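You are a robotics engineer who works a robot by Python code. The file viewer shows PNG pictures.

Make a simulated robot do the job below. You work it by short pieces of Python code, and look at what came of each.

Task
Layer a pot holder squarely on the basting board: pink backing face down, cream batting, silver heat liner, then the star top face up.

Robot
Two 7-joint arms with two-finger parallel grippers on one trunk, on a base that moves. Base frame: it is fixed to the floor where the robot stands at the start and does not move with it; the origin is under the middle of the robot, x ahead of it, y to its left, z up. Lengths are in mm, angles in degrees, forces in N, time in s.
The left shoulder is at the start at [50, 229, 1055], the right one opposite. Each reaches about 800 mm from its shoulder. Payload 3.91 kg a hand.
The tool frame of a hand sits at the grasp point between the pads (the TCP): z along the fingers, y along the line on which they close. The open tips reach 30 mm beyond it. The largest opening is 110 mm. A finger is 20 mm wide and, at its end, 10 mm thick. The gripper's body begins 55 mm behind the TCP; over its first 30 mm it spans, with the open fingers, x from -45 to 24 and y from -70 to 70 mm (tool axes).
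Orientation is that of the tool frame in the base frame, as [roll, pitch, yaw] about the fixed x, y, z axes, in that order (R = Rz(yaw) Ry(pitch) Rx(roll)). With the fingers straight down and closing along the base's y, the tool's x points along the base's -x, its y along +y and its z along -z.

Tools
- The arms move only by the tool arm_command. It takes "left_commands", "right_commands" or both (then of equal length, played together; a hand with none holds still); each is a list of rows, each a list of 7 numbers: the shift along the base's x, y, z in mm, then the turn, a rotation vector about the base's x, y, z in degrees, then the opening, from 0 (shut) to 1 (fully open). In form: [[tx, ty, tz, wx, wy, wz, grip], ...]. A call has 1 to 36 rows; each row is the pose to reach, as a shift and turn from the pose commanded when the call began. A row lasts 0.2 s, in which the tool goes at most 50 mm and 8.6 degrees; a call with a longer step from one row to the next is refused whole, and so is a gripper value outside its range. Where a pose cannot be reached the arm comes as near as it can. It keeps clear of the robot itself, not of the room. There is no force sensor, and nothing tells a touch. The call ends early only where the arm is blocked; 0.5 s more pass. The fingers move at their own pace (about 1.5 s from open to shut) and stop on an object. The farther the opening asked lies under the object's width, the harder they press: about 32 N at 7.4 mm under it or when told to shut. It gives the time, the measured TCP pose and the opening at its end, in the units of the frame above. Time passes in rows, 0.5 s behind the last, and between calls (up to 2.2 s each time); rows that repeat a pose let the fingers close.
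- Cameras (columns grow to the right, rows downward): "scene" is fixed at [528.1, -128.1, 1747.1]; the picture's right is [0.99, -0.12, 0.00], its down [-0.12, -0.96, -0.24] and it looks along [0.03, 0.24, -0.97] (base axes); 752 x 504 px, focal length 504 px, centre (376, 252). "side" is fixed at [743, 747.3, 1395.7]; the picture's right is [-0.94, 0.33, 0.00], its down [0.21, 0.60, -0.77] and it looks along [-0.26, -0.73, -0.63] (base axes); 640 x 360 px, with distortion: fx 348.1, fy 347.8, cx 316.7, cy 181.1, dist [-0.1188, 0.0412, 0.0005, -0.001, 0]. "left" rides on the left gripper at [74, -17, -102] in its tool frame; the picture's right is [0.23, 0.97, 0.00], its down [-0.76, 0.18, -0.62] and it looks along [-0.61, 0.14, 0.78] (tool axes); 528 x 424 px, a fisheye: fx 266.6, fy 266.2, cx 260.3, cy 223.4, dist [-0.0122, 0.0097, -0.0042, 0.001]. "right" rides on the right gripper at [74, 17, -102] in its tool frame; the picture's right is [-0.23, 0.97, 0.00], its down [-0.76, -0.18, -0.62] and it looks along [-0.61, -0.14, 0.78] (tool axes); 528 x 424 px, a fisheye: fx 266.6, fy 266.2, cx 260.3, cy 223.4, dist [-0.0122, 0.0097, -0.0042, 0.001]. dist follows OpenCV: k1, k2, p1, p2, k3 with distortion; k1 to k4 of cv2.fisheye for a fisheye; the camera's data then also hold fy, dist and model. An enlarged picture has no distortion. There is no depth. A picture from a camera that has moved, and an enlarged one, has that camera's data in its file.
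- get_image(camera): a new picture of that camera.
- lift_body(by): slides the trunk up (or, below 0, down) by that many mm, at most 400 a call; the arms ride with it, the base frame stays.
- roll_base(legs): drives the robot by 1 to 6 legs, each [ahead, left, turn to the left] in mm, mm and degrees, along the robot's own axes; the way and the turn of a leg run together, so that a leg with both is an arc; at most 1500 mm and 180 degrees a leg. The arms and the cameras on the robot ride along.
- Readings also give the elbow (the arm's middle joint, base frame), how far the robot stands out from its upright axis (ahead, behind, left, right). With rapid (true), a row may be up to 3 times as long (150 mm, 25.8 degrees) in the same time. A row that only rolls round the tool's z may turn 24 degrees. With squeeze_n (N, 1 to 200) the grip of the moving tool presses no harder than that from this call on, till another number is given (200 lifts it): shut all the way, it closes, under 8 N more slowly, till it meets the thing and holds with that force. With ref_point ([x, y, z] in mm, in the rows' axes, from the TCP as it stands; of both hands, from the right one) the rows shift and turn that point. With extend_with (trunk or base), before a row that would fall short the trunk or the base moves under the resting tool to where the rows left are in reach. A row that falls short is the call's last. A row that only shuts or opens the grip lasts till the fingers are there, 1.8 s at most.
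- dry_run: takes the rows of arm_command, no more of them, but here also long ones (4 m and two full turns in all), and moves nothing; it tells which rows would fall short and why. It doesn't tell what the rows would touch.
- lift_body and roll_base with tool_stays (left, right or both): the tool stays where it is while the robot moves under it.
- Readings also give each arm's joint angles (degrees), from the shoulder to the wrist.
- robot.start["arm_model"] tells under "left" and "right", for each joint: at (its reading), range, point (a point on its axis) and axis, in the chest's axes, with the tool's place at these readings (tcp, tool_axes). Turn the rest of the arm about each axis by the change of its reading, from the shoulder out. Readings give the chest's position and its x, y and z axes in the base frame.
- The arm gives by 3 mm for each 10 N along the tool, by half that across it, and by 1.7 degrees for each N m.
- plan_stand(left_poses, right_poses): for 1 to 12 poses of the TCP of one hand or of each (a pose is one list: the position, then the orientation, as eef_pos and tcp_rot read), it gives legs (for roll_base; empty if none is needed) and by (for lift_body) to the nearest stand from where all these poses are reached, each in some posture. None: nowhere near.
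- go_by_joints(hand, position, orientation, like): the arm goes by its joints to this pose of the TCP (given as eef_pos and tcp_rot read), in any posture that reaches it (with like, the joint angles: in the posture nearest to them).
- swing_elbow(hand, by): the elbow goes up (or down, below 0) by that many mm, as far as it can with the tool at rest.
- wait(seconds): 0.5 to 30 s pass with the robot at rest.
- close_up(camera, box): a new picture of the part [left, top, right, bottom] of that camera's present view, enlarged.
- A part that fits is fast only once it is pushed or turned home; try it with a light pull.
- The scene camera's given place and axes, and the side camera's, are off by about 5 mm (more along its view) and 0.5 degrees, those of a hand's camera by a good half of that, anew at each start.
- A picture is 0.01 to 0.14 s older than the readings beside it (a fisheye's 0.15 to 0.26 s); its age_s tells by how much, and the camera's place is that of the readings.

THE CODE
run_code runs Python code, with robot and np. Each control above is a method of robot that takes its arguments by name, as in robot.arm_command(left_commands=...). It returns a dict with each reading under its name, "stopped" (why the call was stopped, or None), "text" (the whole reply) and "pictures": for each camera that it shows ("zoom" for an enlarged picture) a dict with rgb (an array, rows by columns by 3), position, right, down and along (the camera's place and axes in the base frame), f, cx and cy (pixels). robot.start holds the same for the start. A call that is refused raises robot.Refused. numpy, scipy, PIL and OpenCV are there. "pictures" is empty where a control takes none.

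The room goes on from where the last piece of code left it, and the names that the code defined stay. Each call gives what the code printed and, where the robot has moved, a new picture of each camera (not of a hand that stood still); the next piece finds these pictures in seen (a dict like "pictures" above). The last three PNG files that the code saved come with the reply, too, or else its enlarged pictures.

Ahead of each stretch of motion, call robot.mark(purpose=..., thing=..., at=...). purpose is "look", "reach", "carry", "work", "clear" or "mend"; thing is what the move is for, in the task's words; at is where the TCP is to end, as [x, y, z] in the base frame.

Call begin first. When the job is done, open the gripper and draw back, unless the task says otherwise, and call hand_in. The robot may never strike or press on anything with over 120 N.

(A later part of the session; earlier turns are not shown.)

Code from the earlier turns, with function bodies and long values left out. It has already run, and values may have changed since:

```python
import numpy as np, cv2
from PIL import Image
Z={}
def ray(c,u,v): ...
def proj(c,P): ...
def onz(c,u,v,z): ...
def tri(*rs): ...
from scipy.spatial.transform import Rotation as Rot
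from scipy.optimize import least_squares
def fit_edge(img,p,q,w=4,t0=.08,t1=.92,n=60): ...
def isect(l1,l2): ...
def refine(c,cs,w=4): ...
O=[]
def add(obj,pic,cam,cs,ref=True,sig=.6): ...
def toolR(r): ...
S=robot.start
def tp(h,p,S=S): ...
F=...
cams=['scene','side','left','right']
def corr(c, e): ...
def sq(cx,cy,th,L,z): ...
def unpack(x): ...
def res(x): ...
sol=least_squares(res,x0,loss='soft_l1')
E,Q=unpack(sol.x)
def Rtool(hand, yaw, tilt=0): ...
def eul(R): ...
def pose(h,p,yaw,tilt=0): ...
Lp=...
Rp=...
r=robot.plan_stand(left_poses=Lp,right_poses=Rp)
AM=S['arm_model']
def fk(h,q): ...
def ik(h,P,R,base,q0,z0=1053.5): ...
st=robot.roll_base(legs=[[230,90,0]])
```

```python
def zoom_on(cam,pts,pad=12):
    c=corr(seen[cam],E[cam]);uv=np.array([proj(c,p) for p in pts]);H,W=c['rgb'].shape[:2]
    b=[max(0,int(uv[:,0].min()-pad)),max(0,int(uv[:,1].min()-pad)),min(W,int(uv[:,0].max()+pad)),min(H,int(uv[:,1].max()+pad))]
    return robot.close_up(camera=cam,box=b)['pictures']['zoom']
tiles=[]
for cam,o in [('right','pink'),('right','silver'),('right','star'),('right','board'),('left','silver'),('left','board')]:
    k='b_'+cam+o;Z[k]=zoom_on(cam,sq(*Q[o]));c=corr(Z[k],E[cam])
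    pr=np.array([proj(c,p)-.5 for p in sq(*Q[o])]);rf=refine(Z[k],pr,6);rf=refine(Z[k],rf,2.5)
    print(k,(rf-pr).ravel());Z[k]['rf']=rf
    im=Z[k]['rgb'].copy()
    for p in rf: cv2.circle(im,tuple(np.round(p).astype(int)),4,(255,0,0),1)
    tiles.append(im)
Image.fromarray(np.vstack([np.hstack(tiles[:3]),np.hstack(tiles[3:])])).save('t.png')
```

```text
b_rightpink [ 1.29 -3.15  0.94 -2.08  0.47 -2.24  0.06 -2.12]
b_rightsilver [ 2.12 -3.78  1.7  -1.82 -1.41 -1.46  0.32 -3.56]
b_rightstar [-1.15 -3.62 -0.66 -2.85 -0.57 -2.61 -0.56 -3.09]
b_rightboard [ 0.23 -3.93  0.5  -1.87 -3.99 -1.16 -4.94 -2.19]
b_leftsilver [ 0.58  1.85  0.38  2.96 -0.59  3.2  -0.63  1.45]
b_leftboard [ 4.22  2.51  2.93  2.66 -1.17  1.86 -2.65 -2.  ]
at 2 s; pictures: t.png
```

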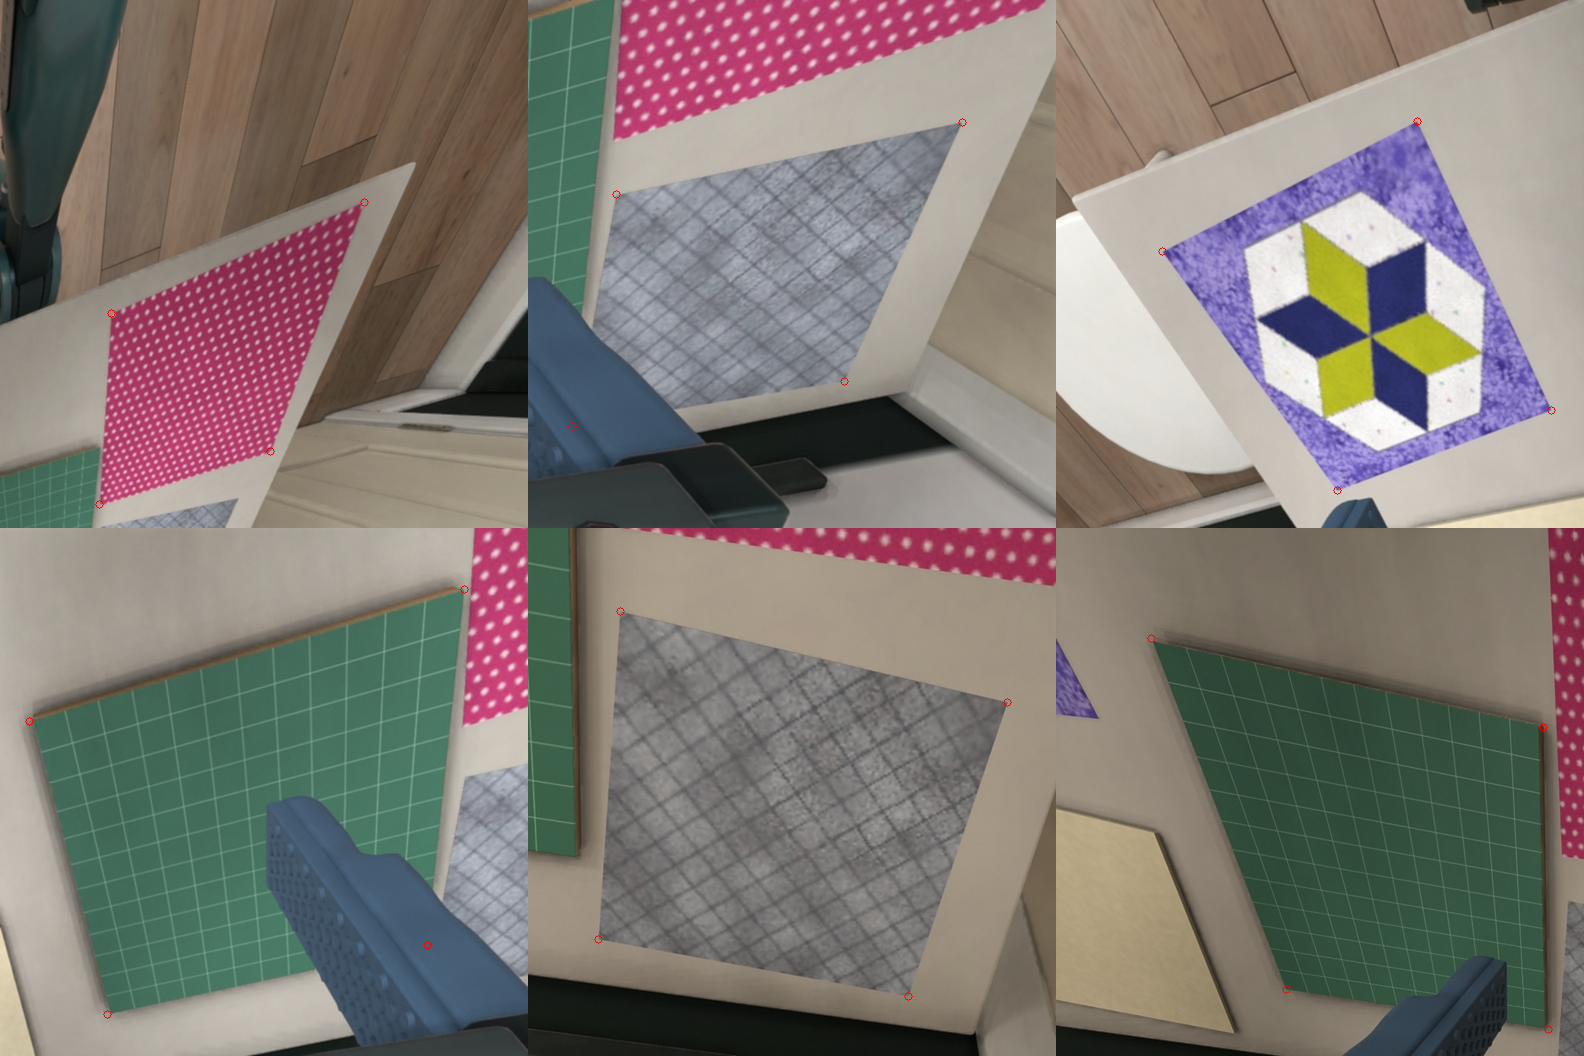

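```python
for k,o,cam in [('b_rightpink','pink','right'),('b_rightstar','star','right'),('b_leftsilver','silver','left')]:
    for i,p in enumerate(Z[k]['rf']): O.append((o,i,k,cam,p+.5,.6))
def viewkey(pic,cam): return (cam,)+tuple(np.round(Z[pic]['position'],0))
def bundle():
    global E,Q,sol
    vk=sorted({viewkey(o[2],o[3]) for o in O if o[3] in('left','right')})
    def res(x):
        E,Q=unpack(x);r=[];V={k:x[49+6*i:55+6*i] for i,k in enumerate(vk)};cache={}
        for o,i,pic,cam,p,s in O:
            if pic not in cache: cache[pic]=corr(Z[pic],E[cam]+V.get(viewkey(pic,cam),0))
            r+=list((proj(cache[pic],sq(*Q[o])[i])-p)/s)
        for pic,cam,p,P,s in F: r+=list((proj(corr(Z[pic],E[cam]),P)-np.array(p)-.5)/s)
        for c in cams:
            k=1 if c in('scene','side') else .55
            r+=list(E[c]/(k*np.array([3.5,3.5,6,.35,.35,.35])))
        for k in vk: r+=list(V[k]/np.array([.4,.4,.4,.06,.06,.06]))
        r+=[(Q['pink'][4]-Q['star'][4])/.3,(Q['pink'][4]-Q['silver'][4])/.5]
        return np.array(r)
    sol=least_squares(res,np.r_[sol.x[:49],np.zeros(6*len(vk))],loss='soft_l1')
    E,Q=unpack(sol.x);print(E);print(Q);print('rms',np.sqrt((res(sol.x)**2).mean()),'sd z',np.sqrt(np.diag(np.linalg.inv(sol.jac.T@sol.jac)))[28])
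bundle()
CMD={h:[np.array(st[h+'_eef_pos'],float),toolR(st[h+'_tcp_rot']),1.0] for h in('left','right')}
def seg(a,b,n,ease=.5):
    out=[];rv=Rot.from_matrix(b[1]@a[1].T).as_rotvec()
    for i in range(1,n+1):
        t=i/n;t=(1-ease)*t+ease*(t*t*(3-2*t))
        out.append([a[0]+(np.array(b[0],float)-a[0])*t,Rot.from_rotvec(rv*t).as_matrix()@a[1],a[2]+(b[2]-a[2])*t])
    return out
def rows(h,ps):
    p0,R0,_=CMD[h]
    return [[float(v) for v in np.r_[p-p0,np.degrees(Rot.from_matrix(R@R0.T).as_rotvec()),min(1,max(0,g))]] for p,R,g in ps]
def go(left=None,right=None,dry=False,**kw):
    global st
    P={h:p for h,p in(('left',left),('right',right)) if p}
    n=max(len(p) for p in P.values());P={h:p+[p[-1]]*(n-len(p)) for h,p in P.items()}
    a={h+'_commands':rows(h,p) for h,p in P.items()}
    if dry: print(robot.dry_run(**a)['text']);return
    st=robot.arm_command(**a,**kw)
    if st['stopped']: print('STOPPED',st['text'])
    for h,p in P.items():
        CMD[h]=list(p[-1])
        print(h,'cmd',p[-1][0],'read',st[h+'_eef_pos'],'rot err',np.degrees(Rot.from_matrix(toolR(st[h+'_tcp_rot'])@p[-1][1].T).as_rotvec()),'gap',st[h+'_finger_gap'],'q',st[h+'_joint angles'])
    return st
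def loc(o,a,b,z):
    cx,cy,th=Q[o][:3];t=np.radians(th)
    return np.array([cx+a*np.cos(t)-b*np.sin(t),cy+a*np.sin(t)+b*np.cos(t),z])
ZT=Q['pink'][4]
Lh=seg(CMD['left'],[loc('pink',100-8-20,0,ZT+30+22),Rtool('left',Q['pink'][2]),40/110],14,.4)
Rh=seg(CMD['right'],[loc('cream',-50,0,900),Rtool('right',Q['cream'][2]),70/110],14,.4)
go(Lh,Rh,dry=True)
```

```text
{'scene': array([-6.14, -5.36, -1.77,  0.23, -0.1 , -0.37]), 'side': array([-3.8 ,  0.74,  1.39,  0.29,  0.12, -0.03]), 'left': array([ 2.02,  1.71,  0.85,  0.27,  0.13, -0.13]), 'right': array([-1.04,  0.03, -6.69, -0.28, -0.28, -0.22])}
{'pink': array([561.57, 330.45,   6.34, 199.68, 760.45]), 'cream': array([ 817.  , -155.22,   -0.69,  182.  ,  764.52]), 'silver': array([793.37, 338.92,   0.31, 178.05, 760.41]), 'star': array([ 587.51, -168.51,    8.31,  169.91,  760.34]), 'board': array([716.11, 114.46,   3.4 , 234.27, 771.75])}
rms 0.5170057713411337 sd z 1.0744641243387818
every row is in reach
at 2 s; pictures: scene, side
```

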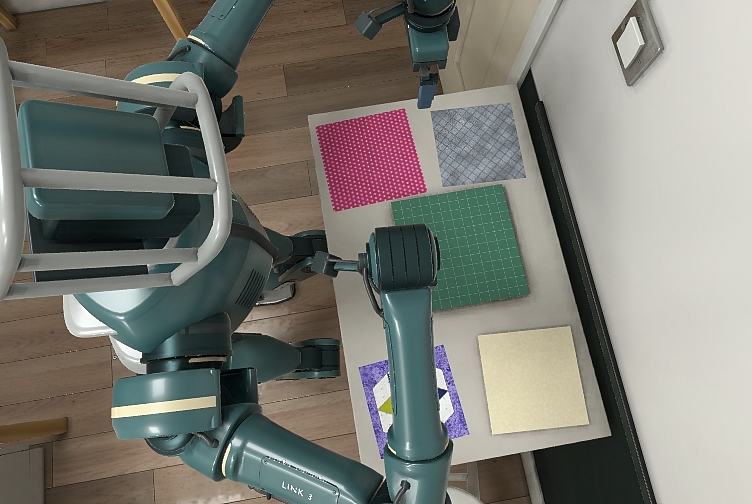

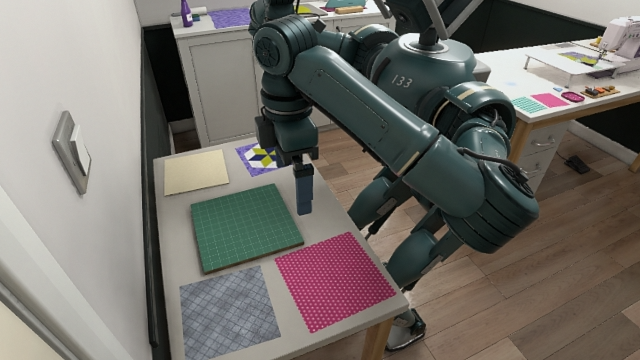

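```python
robot.mark(purpose='reach',thing='pink backing',at=[float(v) for v in Lh[-1][0]])
go(Lh,Rh)
Z['h1']=robot.close_up(camera='left',box=[160,60,360,260])['pictures']['zoom']
```

```text
left cmd [633.13 338.4  812.45] read [633.3, 337.8, 811.5] rot err [ 0.12 -0.19 -0.14] gap 40.0 q [92.4, 58.4, -103.1, 114.7, -93.7, 79.5, -27.3]
right cmd [ 767.01 -154.62  900.  ] read [767.5, -154.7, 900.0] rot err [0.2  0.1  0.09] gap 69.8 q [99.1, 40.5, -98.1, 79.4, -82.6, 89.2, -51.1]
at 5 s; pictures: scene, right, left, side, 036_zoom.png
```

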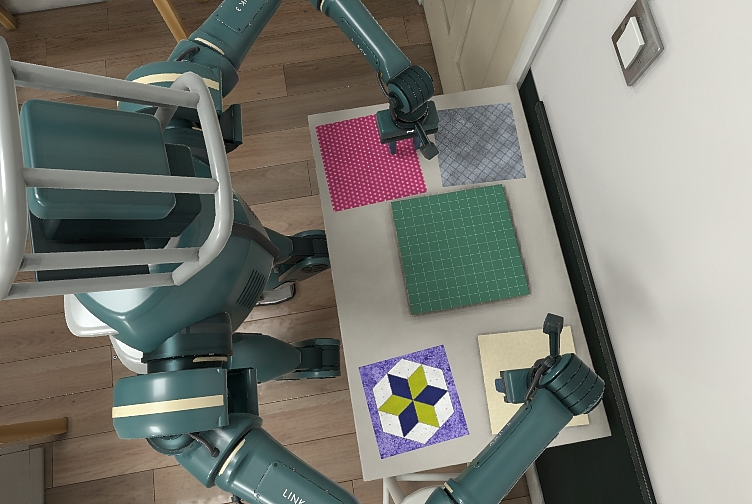

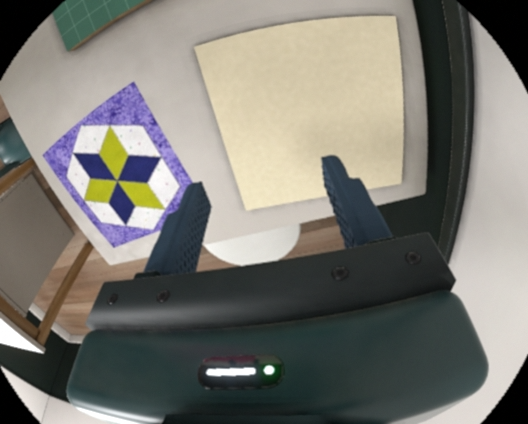

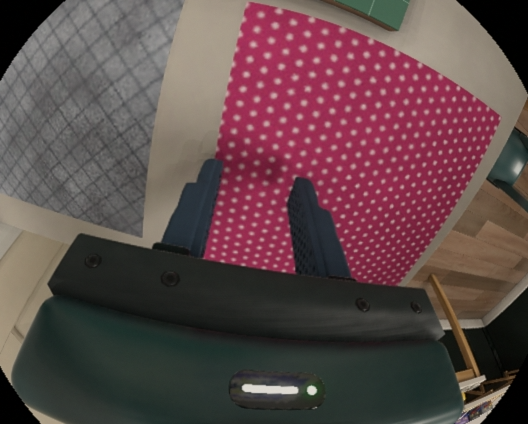

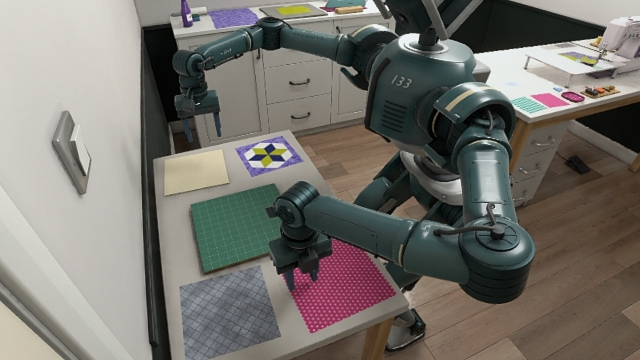

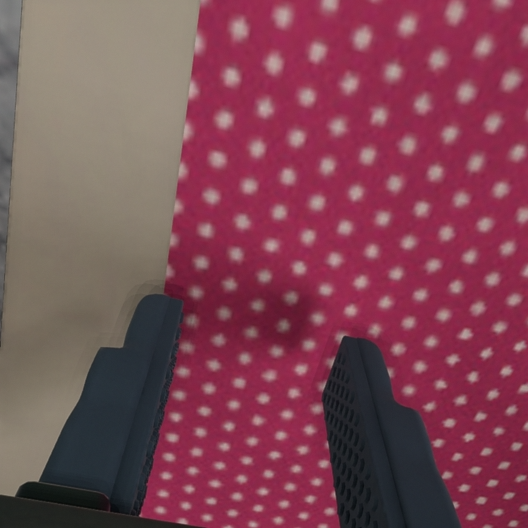

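```python
def overlay(cam,polys,name=None,c=None,scale=2):
    c=corr(c or seen[cam],E[cam]);im=cv2.resize(c['rgb'],None,fx=scale,fy=scale,interpolation=cv2.INTER_CUBIC)
    for P in polys:
        pts=np.array([proj(c,P[i]+(P[(i+1)%len(P)]-P[i])*t) for i in range(len(P)) for t in np.linspace(0,1,25)])
        for p in pts:
            if np.all(np.abs(p)<3000): cv2.circle(im,tuple(np.round(p*scale-.5).astype(int)),1,(255,255,0),-1)
    if name: Image.fromarray(im).save(name)
    return im
overlay('left',[sq(*Q[o]) for o in('pink','silver','board')],'t.png')
Z['c_cream']=zoom_on('right',sq(*Q['cream']));Z['c_star']=zoom_on('right',sq(*Q['star']))
for k,o in(('c_cream','cream'),('c_star','star')):
    c=corr(Z[k],E['right']);pr=np.array([proj(c,p)-.5 for p in sq(*Q[o])]);rf=refine(Z[k],pr,5);rf=refine(Z[k],rf,2.5);print(k,(rf-pr).ravel());Z[k]['rf']=rf
Z['c_p1']=robot.close_up(camera='left',box=[225,0,305,60])['pictures']['zoom']
Z['c_p2']=robot.close_up(camera='left',box=[450,80,520,150])['pictures']['zoom']
Z['c_s']=robot.close_up(camera='left',box=[110,190,180,260])['pictures']['zoom']
t=[]
for k,P in(('c_p1',sq(*Q['pink'])),('c_p2',sq(*Q['pink'])),('c_s',sq(*Q['silver']))):
    t.append(overlay('left',[P],c=Z[k],scale=1))
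Image.fromarray(np.hstack(t)).save('t2.png')
print(proj(corr(Z['c_p1'],E['left']),sq(*Q['pink'])[2]),proj(corr(Z['c_p2'],E['left']),sq(*Q['pink'])[3]),proj(corr(Z['c_s'],E['left']),sq(*Q['silver'])[0]))
```

```text
c_cream [ 1.65  0.16  2.29 -1.13  2.18  0.02  1.51  0.27]
c_star [2.28 0.9  1.89 0.41 1.47 0.42 1.49 0.72]
[150.82   0.44] [304.9 293.4] [250.4  333.64]
at 5 s; pictures: t.png, t2.png
```

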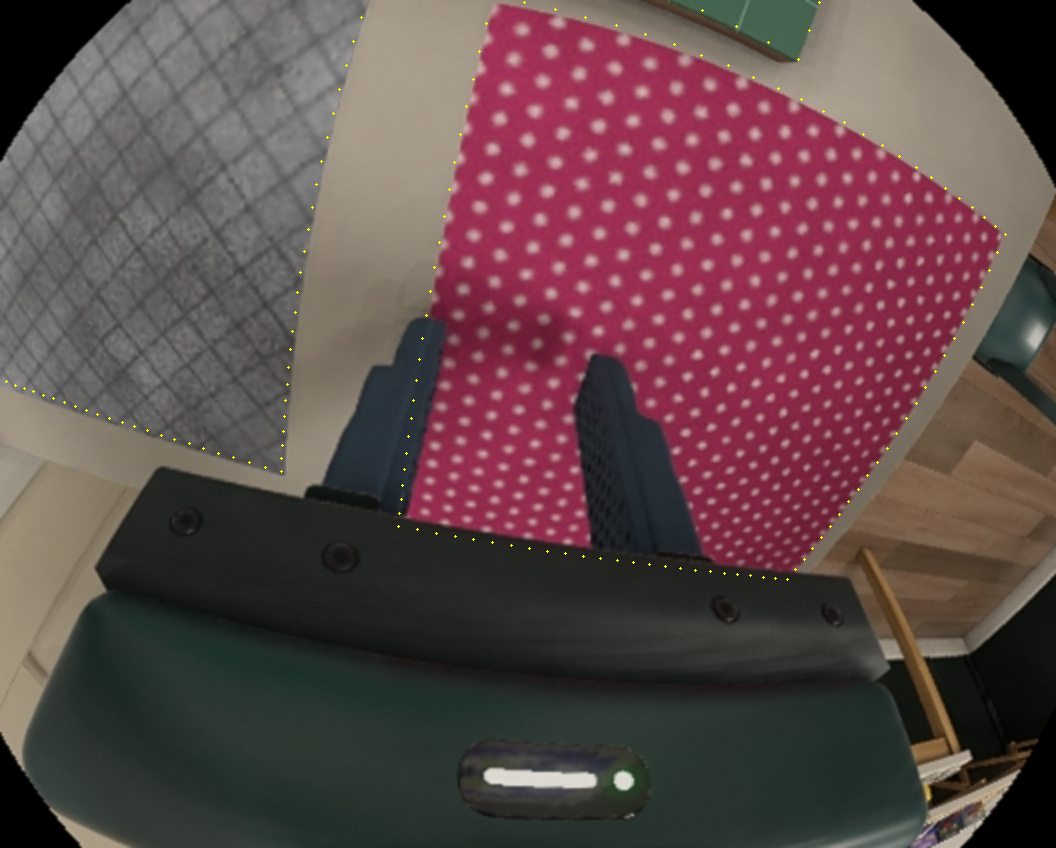

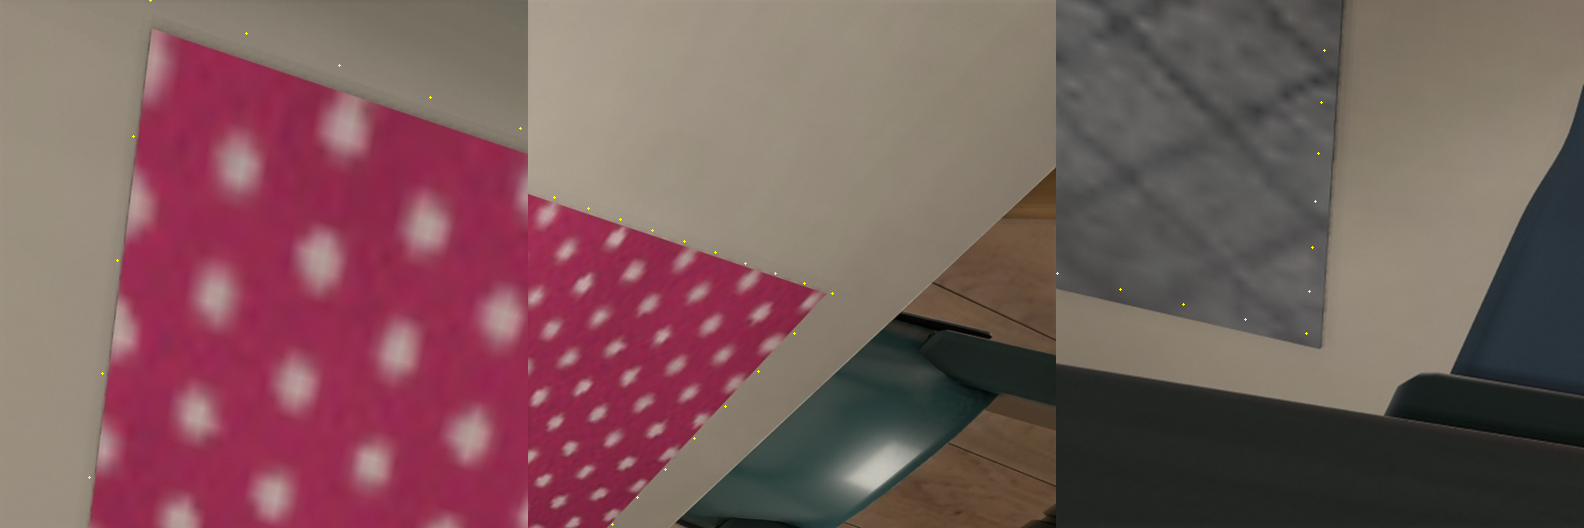

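```python
for k,o in(('c_cream','cream'),('c_star','star')):
    for i,p in enumerate(Z[k]['rf']): O.append((o,i,k,'right',p+.5,.7))
O.append(('pink',2,'c_p1','left',np.array([153,29.]),2.5));O.append(('pink',3,'c_p2','left',np.array([826-528,293.]),2.5));O.append(('silver',0,'c_s','left',np.array([1322-1056,348.]),2.5))
F+= [('h1','left',(183,299),tp('left',[10,-20,30],st),4),('h1','left',(344,336),tp('left',[10,20,30],st),4),('h1','left',(323,396),tp('left',[-10,20,30],st),4)]
bundle()
for pic,cam,p,P,s in F: print(pic,proj(corr(Z[pic],E[cam]),P)-p)
```

```text
{'scene': array([-6.  , -5.14, -2.13,  0.22, -0.13, -0.47]), 'side': array([-2.55,  1.03,  1.16,  0.3 ,  0.05, -0.09]), 'left': array([ 1.67,  0.79,  0.31,  0.26,  0.2 , -0.12]), 'right': array([-1.5 , -0.11, -6.51, -0.26, -0.25, -0.27])}
{'pink': array([561.02, 330.54,   6.44, 199.88, 759.87]), 'cream': array([ 817.4 , -155.06,   -0.58,  182.19,  764.06]), 'silver': array([792.82, 339.4 ,   0.39, 178.29, 759.95]), 'star': array([ 587.73, -168.82,    8.4 ,  170.06,  759.76]), 'board': array([715.98, 114.62,   3.5 , 234.46, 771.23])}
rms 0.5850964941286316 sd z 0.7975334050265767
s_fingL [-0.18  0.59]
s_fingL [ 1.34 -1.49]
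s_fingR [0.52 0.21]
s_fingR [ 0.63 -1.18]
fingL [ 1.38 -5.17]
l_board [4.49 7.34]
l_board [ 3.78 11.47]
r_board [-0.46 -2.52]
r_board [0.28 1.41]
h1 [1.51 0.02]
h1 [-5.6  -3.56]
h1 [-6.75 -0.86]
at 5 s; pictures: none, as the robot has not moved
```

```python
ZT=759.9
tgt=loc('pink',100-8-20,0,ZT+30-1.3)
robot.mark(purpose='reach',thing='pink backing',at=[float(v) for v in tgt])
go(seg(CMD['left'],[tgt,Rtool('left',Q['pink'][2]),40/110],4,1))
Z['h2']=robot.close_up(camera='left',box=[190,110,340,260])['pictures']['zoom']
```

```text
left cmd [632.57 338.61 788.6 ] read [632.7, 338.2, 790.6] rot err [ 0.11 -0.09 -0.24] gap 40.0 q [91.0, 57.7, -105.4, 113.7, -95.5, 76.5, -27.2]
at 6 s; pictures: scene, left, side, 044_zoom.png
```

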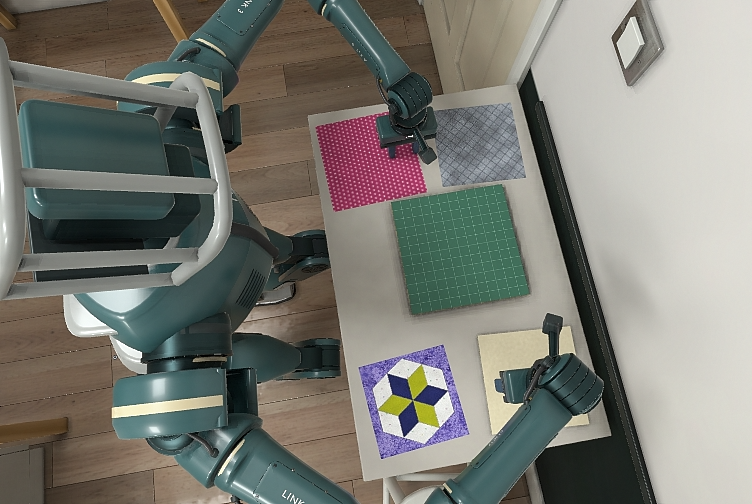

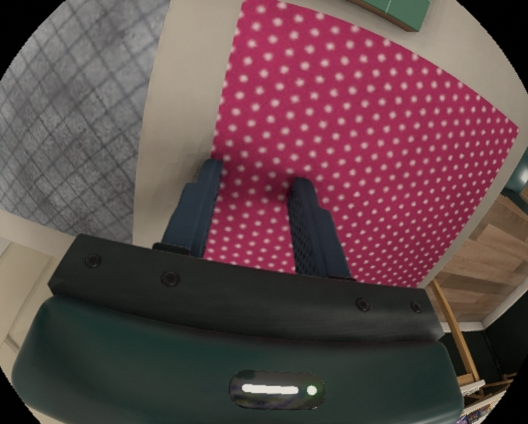

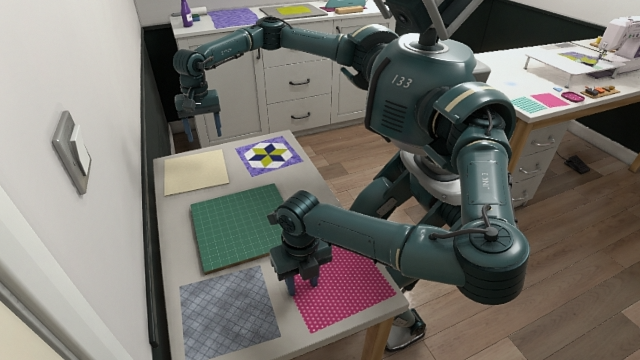

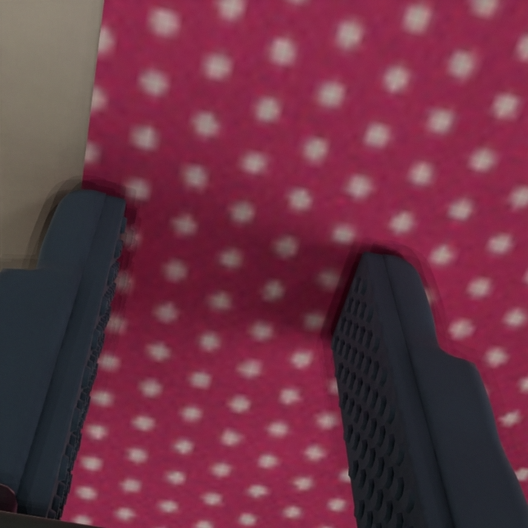

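```python
robot.mark(purpose='reach',thing='pink backing',at=[float(v) for v in tgt])
p,R,g=CMD['left']
go([[p,R,gg/110] for gg in (32,24,16,8,0,0)])
Z['h3']=robot.close_up(camera='left',box=[190,110,340,260])['pictures']['zoom']
Z['h3s']=robot.close_up(camera='side',box=[250,220,410,345])['pictures']['zoom']
```

```text
left cmd [632.57 338.61 788.6 ] read [633.8, 337.4, 791.7] rot err [ 0.02 -0.2  -0.04] gap 6.8 q [91.0, 57.7, -105.3, 113.9, -95.6, 76.5, -26.7]
at 13 s; pictures: scene, left, side, 047_zoom.png, 048_zoom.png
```

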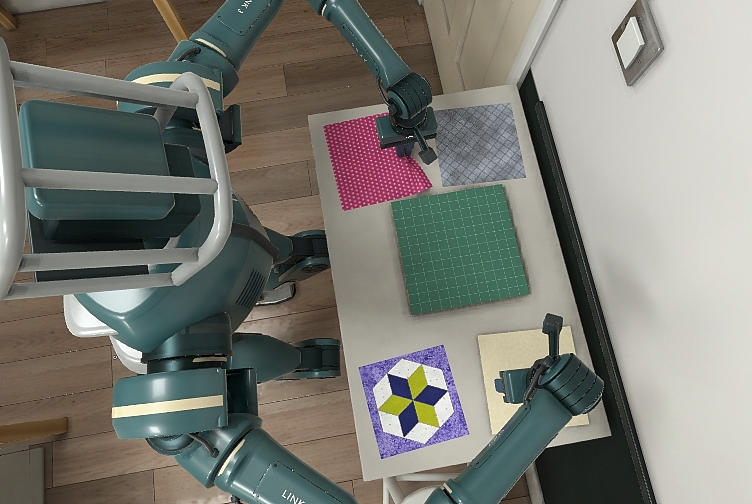

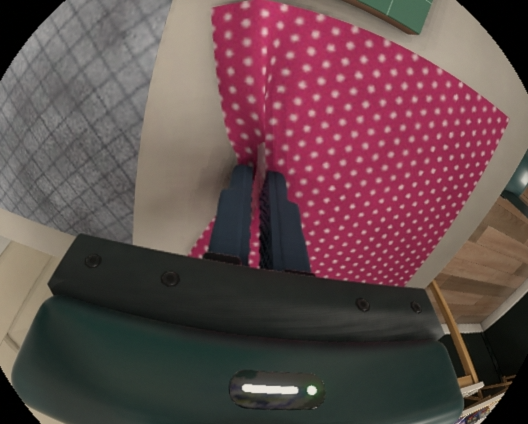

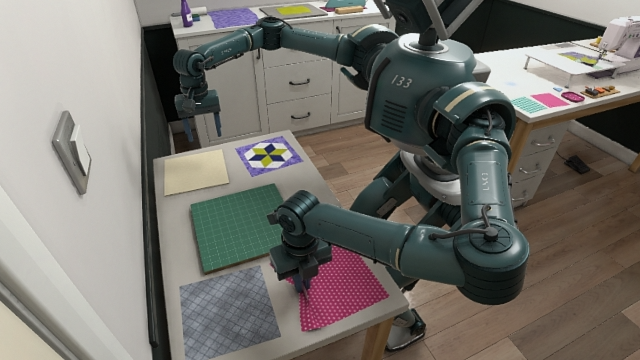

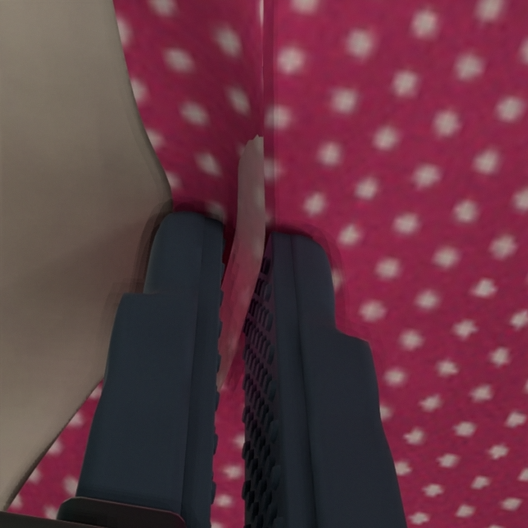

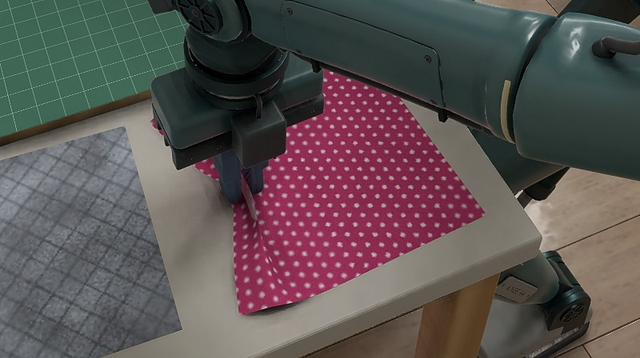

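```python
p,R,g=CMD['left']
def spline(pts,n,ease=.6):
    from scipy.interpolate import CubicSpline
    pts=np.array(pts,float);s=np.r_[0,np.cumsum(np.linalg.norm(np.diff(pts,axis=0),axis=1))];cs=CubicSpline(s/s[-1],pts,bc_type='natural')
    t=np.arange(1,n+1)/n;t=(1-ease)*t+ease*(t*t*(3-2*t));return cs(t),t
def path(h,pts,R1,g1,n,ease=.6):
    p0,R0,g0=CMD[h];P,t=spline([p0]+list(pts),n,ease);rv=Rot.from_matrix(R1@R0.T).as_rotvec()
    return [[P[i],Rot.from_rotvec(rv*t[i]).as_matrix()@R0,g0+(g1-g0)*t[i]] for i in range(n)]
end=loc('pink',45,0,990)
robot.mark(purpose='carry',thing='pink backing',at=[float(v) for v in end])
go(path('left',[loc('pink',55,0,880),end],R,0,12))
Z['h4s']=robot.close_up(camera='side',box=[220,130,420,345])['pictures']['zoom']
Z['h4']=robot.close_up(camera='scene',box=[300,30,480,220])['pictures']['zoom']
```

```text
left cmd [605.74 335.58 990.  ] read [606.1, 335.9, 988.8] rot err [0.09 0.11 0.06] gap 1.9 q [110.7, 59.7, -90.6, 116.9, -72.7, 100.6, -24.7]
at 16 s; pictures: scene, left, side, 051_zoom.png, 052_zoom.png
```

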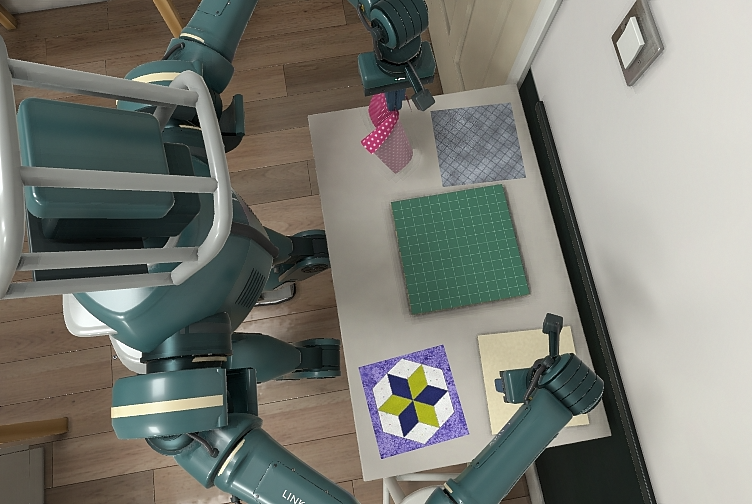

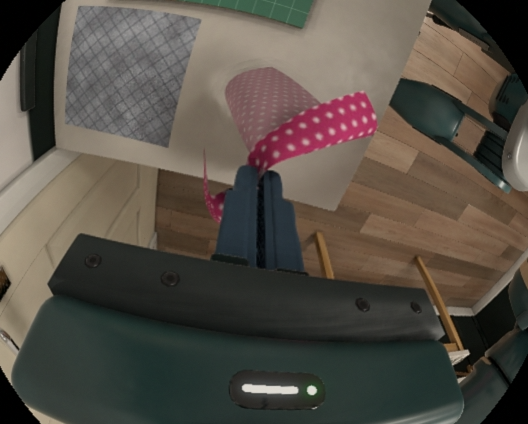

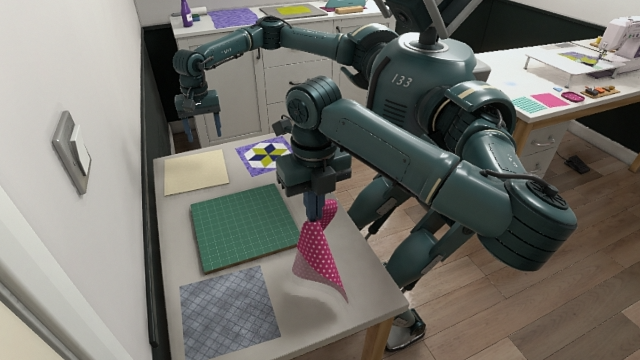

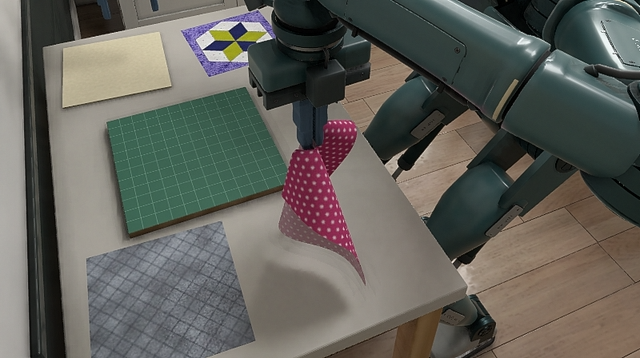

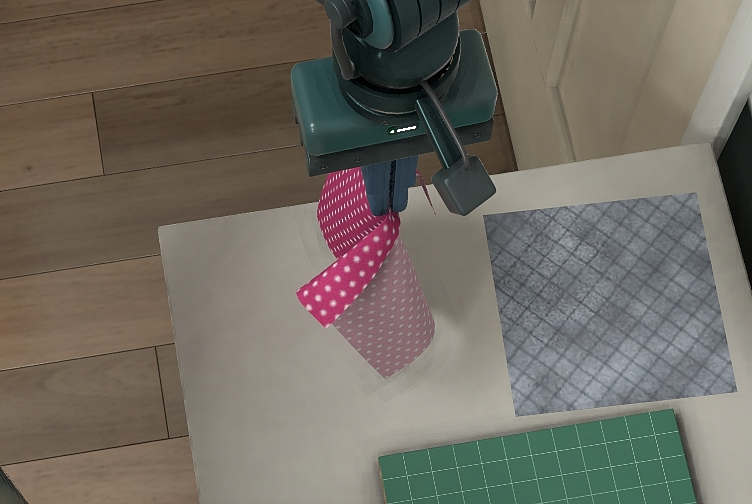

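```python
Z['h5s']=robot.close_up(camera='side',box=[270,185,380,310])['pictures']['zoom']
Z['h5']=robot.close_up(camera='scene',box=[345,75,435,185])['pictures']['zoom']
Z['h5l']=robot.close_up(camera='left',box=[180,40,400,260])['pictures']['zoom']
```

```text
at 19 s; pictures: 054_zoom.png, 055_zoom.png, 056_zoom.png
```

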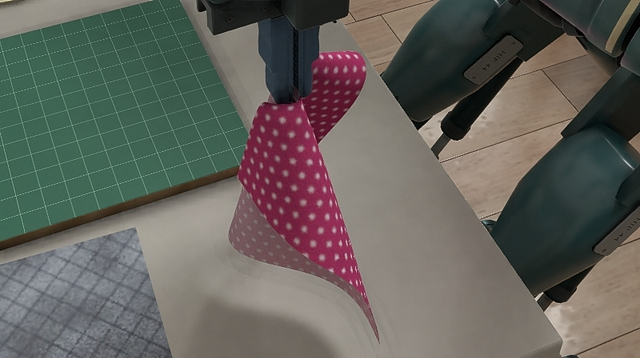

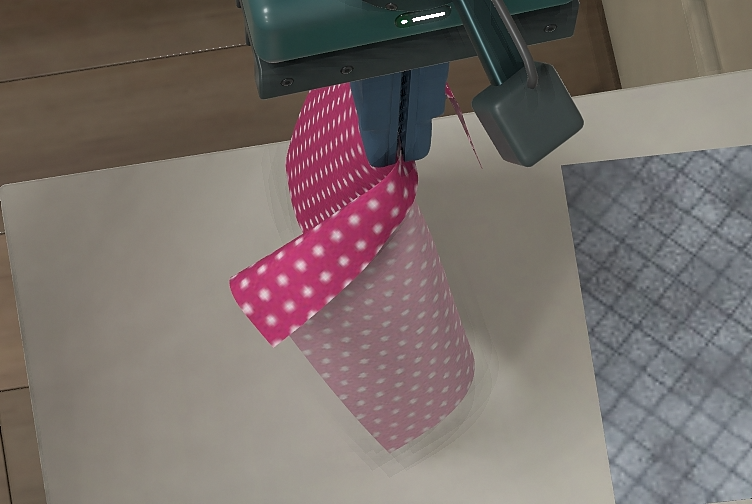

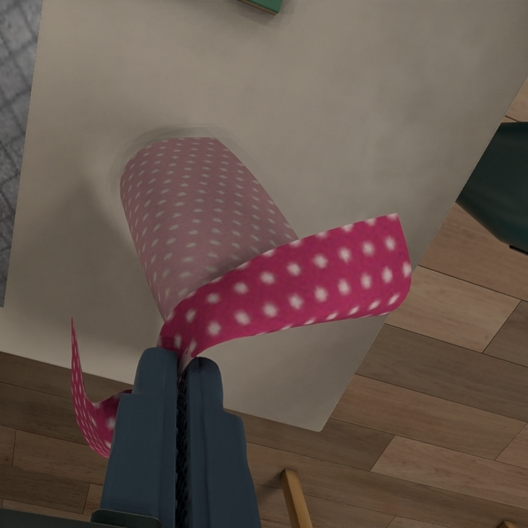

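```python
cs,cl,cd=corr(Z['h5'],E['scene']),corr(Z['h5l'],E['left']),corr(Z['h5s'],E['side'])
for n,a,b in[('A',(274,347),(397,213)),('B',(482,168),(72,317)),('C',(391,452),(216,137)),('Afold',(231,285),(411,282))]:
    X,e=tri(ray(cs,*a),ray(cl,*b));print(n,X,np.round(e,1),'side px',proj(cd,X))
for z in(760,770,780,790,800,810): 
    X=onz(cd,380,346,z);print('D',X,proj(cs,X),proj(cl,X))
for z in(770,780,790,800): 
    X=onz(cd,229,240,z);print('bulge',X,proj(cs,X),proj(cl,X))
```

```text
A [551.15 273.15 921.67] [0.9 0.9] side px [332.35  52.6 ]
B [645.66 357.23 892.52] [1.1 1.1] side px [240.49 203.34]
C [602.49 282.75 781.65] [1.1 1.1] side px [270.72 207.32]
Afold [538.65 290.86 935.81] [2.5 2.5] side px [358.94  49.98]
D [562.42 408.39 760.  ] [271.33 231.87] [198.94 343.52]
D [565.3  413.71 770.  ] [275.87 210.59] [193.06 354.61]
D [568.19 419.04 780.  ] [280.48 188.97] [187.   366.04]
D [571.07 424.37 790.  ] [285.17 167.01] [180.74 377.83]
D [573.95 429.7  800.  ] [289.92 144.71] [174.29 389.98]
D [576.84 435.02 810.  ] [294.75 122.06] [167.63 402.53]
bulge [639.88 293.07 770.  ] [466.38 431.88] [144.05 126.76]
bulge [641.57 300.33 780.  ] [469.47 407.8 ] [136.1  142.14]
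bulge [643.26 307.59 790.  ] [472.6  383.35] [127.9 158. ]
bulge [644.95 314.85 800.  ] [475.78 358.53] [119.45 174.35]
at 19 s; pictures: none, as the robot has not moved
```

```python
ZB=Q['board'][4];TH=Q['board'][2]
def tip_of(c): return c[0]+30*c[1][:,2]
def tippath(h,pts,tilts,yaw1,g1,n,ease=.6):
    # pts: tip waypoints; tilts: tilt at start and at each waypoint
    c=CMD[h];pts=np.array([tip_of(c)]+list(pts));P,t=spline(pts,n,ease)
    s=np.r_[0,np.cumsum(np.linalg.norm(np.diff(pts,axis=0),axis=1))];s/=s[-1]
    v=c[1][:,1]*(-1 if h=='left' else 1);yaw0=np.degrees(np.arctan2(v[1],v[0]))
    yaws=[yaw0]+(list(yaw1) if np.ndim(yaw1) else [yaw1]*(len(pts)-1))
    out=[]
    for i in range(n):
        R=Rtool(h,np.interp(t[i],s,yaws),np.interp(t[i],s,tilts));out.append([P[i]-30*R[:,2],R,c[2]+(g1-c[2])*t[i]])
    return out
B=lambda a,b,h: loc('board',a,b,ZB+h)
P1=tippath('left',[B(60,105,197),B(122,0,192)],[0,10,20],TH,0,13,.9)
save=CMD['left'];CMD['left']=P1[-1]
P2=tippath('left',[B(92,0,160),B(46,0,130),B(-5,0,90)],[20,22,25,28],TH,0,11,.7)
CMD['left']=save
go(P1+P2,dry=True)
print([tuple(np.round(p[0])) for p in P1+P2][::3])
```

```text
every row is in reach
[(np.float64(612.0), np.float64(332.0), np.float64(990.0)), (np.float64(671.0), np.float64(298.0), np.float64(995.0)), (np.float64(751.0), np.float64(237.0), np.float64(998.0)), (np.float64(805.0), np.float64(162.0), np.float64(995.0)), (np.float64(828.0), np.float64(121.0), np.float64(991.0)), (np.float64(804.0), np.float64(120.0), np.float64(965.0)), (np.float64(755.0), np.float64(117.0), np.float64(932.0)), (np.float64(712.0), np.float64(114.0), np.float64(900.0))]
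at 19 s; pictures: scene, side
```

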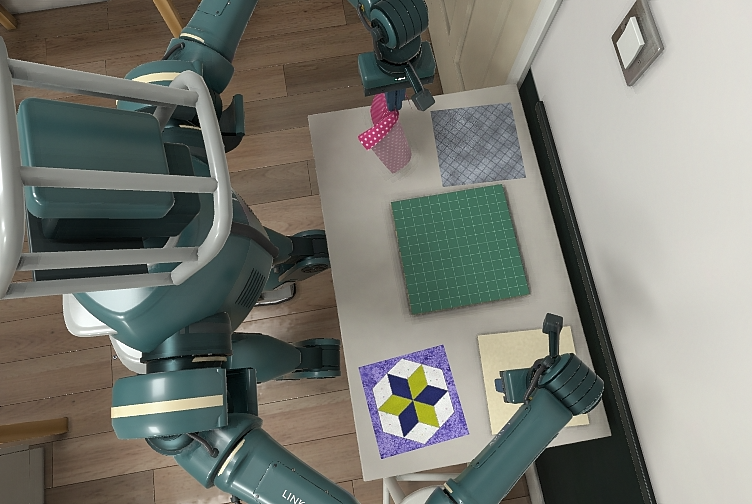

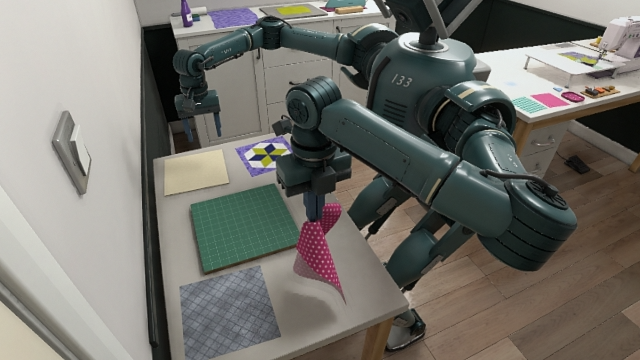

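```python
P1=tippath('left',[B(50,115,208),B(124,0,200)],[0,10,20],TH,0,12,.9)
save=CMD['left'];CMD['left']=P1[-1]
P2=tippath('left',[B(92,0,163),B(46,0,131),B(-5,0,90)],[20,22,25,28],TH,0,11,.7)
CMD['left']=save
robot.mark(purpose='carry',thing='pink backing',at=[float(v) for v in P2[-1][0]])
go(P1+P2)
Z['k1s']=robot.close_up(camera='side',box=[170,150,330,290])['pictures']['zoom']
Z['k1']=robot.close_up(camera='scene',box=[380,170,560,330])['pictures']['zoom']
```

```text
left cmd [696.94 113.46 887.72] read [698.9, 112.9, 886.6] rot err [-0.09 -0.11  0.  ] gap 1.9 q [102.6, 18.7, -103.7, 107.0, -109.7, 78.6, 5.5]
at 24 s; pictures: scene, left, side, 060_zoom.png, 061_zoom.png
```

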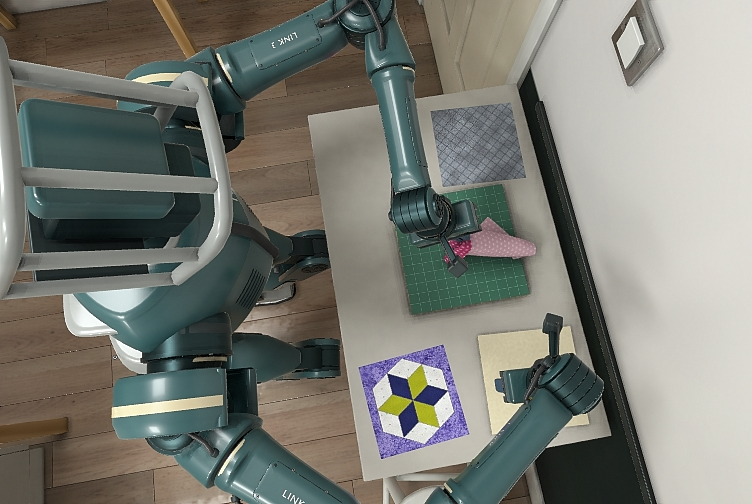

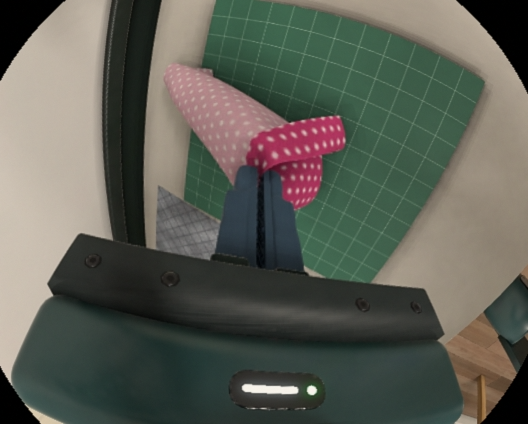

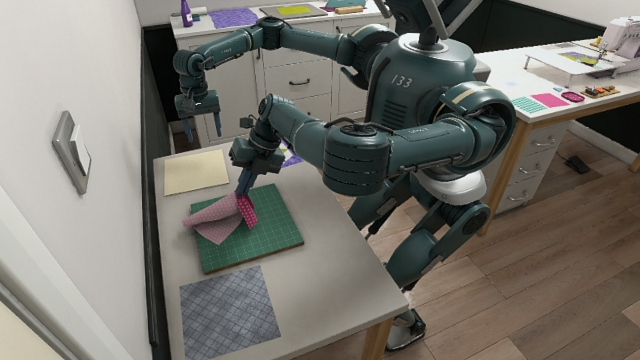

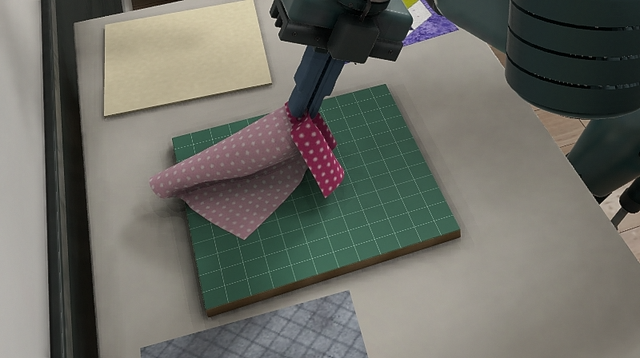

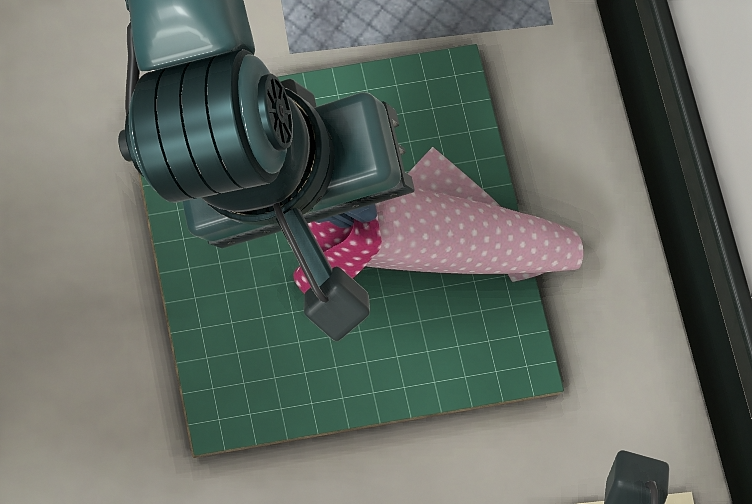

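```python
Z['k2l']=robot.close_up(camera='left',box=[150,30,370,250])['pictures']['zoom']
Z['k2s']=robot.close_up(camera='side',box=[175,180,275,255])['pictures']['zoom']
Z['k2']=robot.close_up(camera='scene',box=[435,205,545,280])['pictures']['zoom']
```

```text
at 24 s; pictures: 063_zoom.png, 064_zoom.png, 065_zoom.png
```

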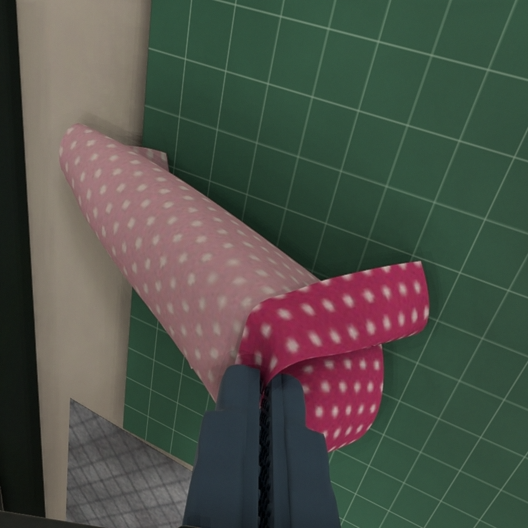

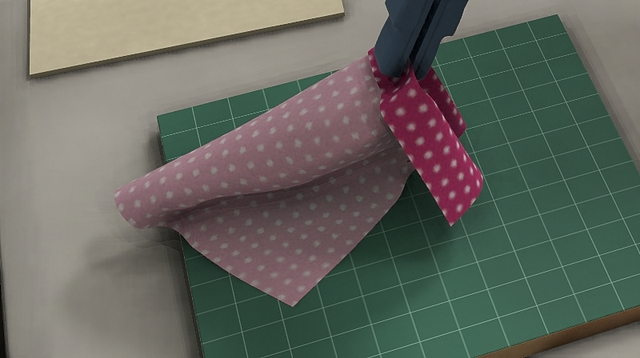

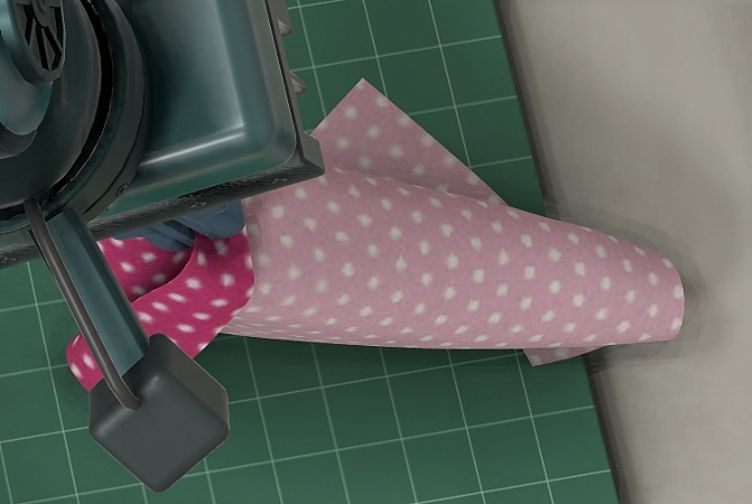

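```python
P=tippath('left',[B(-38,0,58),B(-62,0,26)],[28,30,30],TH,0,8,.7)
robot.mark(purpose='carry',thing='pink backing',at=[float(v) for v in P[-1][0]])
go(P)
def look(l=None,box_l=[110,10,420,260]):
    Z['ks']=robot.close_up(camera='side',box=[170,160,330,290])['pictures']['zoom']
    Z['kc']=robot.close_up(camera='scene',box=[375,170,555,330])['pictures']['zoom']
    if l: Z['kl']=robot.close_up(camera=l,box=box_l)['pictures']['zoom']
look('left')
```

```text
left cmd [639.13 109.93 823.21] read [639.1, 111.2, 823.2] rot err [-0.2  -0.01  0.1 ] gap 1.9 q [97.6, 16.2, -110.3, 117.6, -121.4, 79.8, 21.8]
at 26 s; pictures: scene, left, side, 067_zoom.png, 068_zoom.png, 069_zoom.png
```

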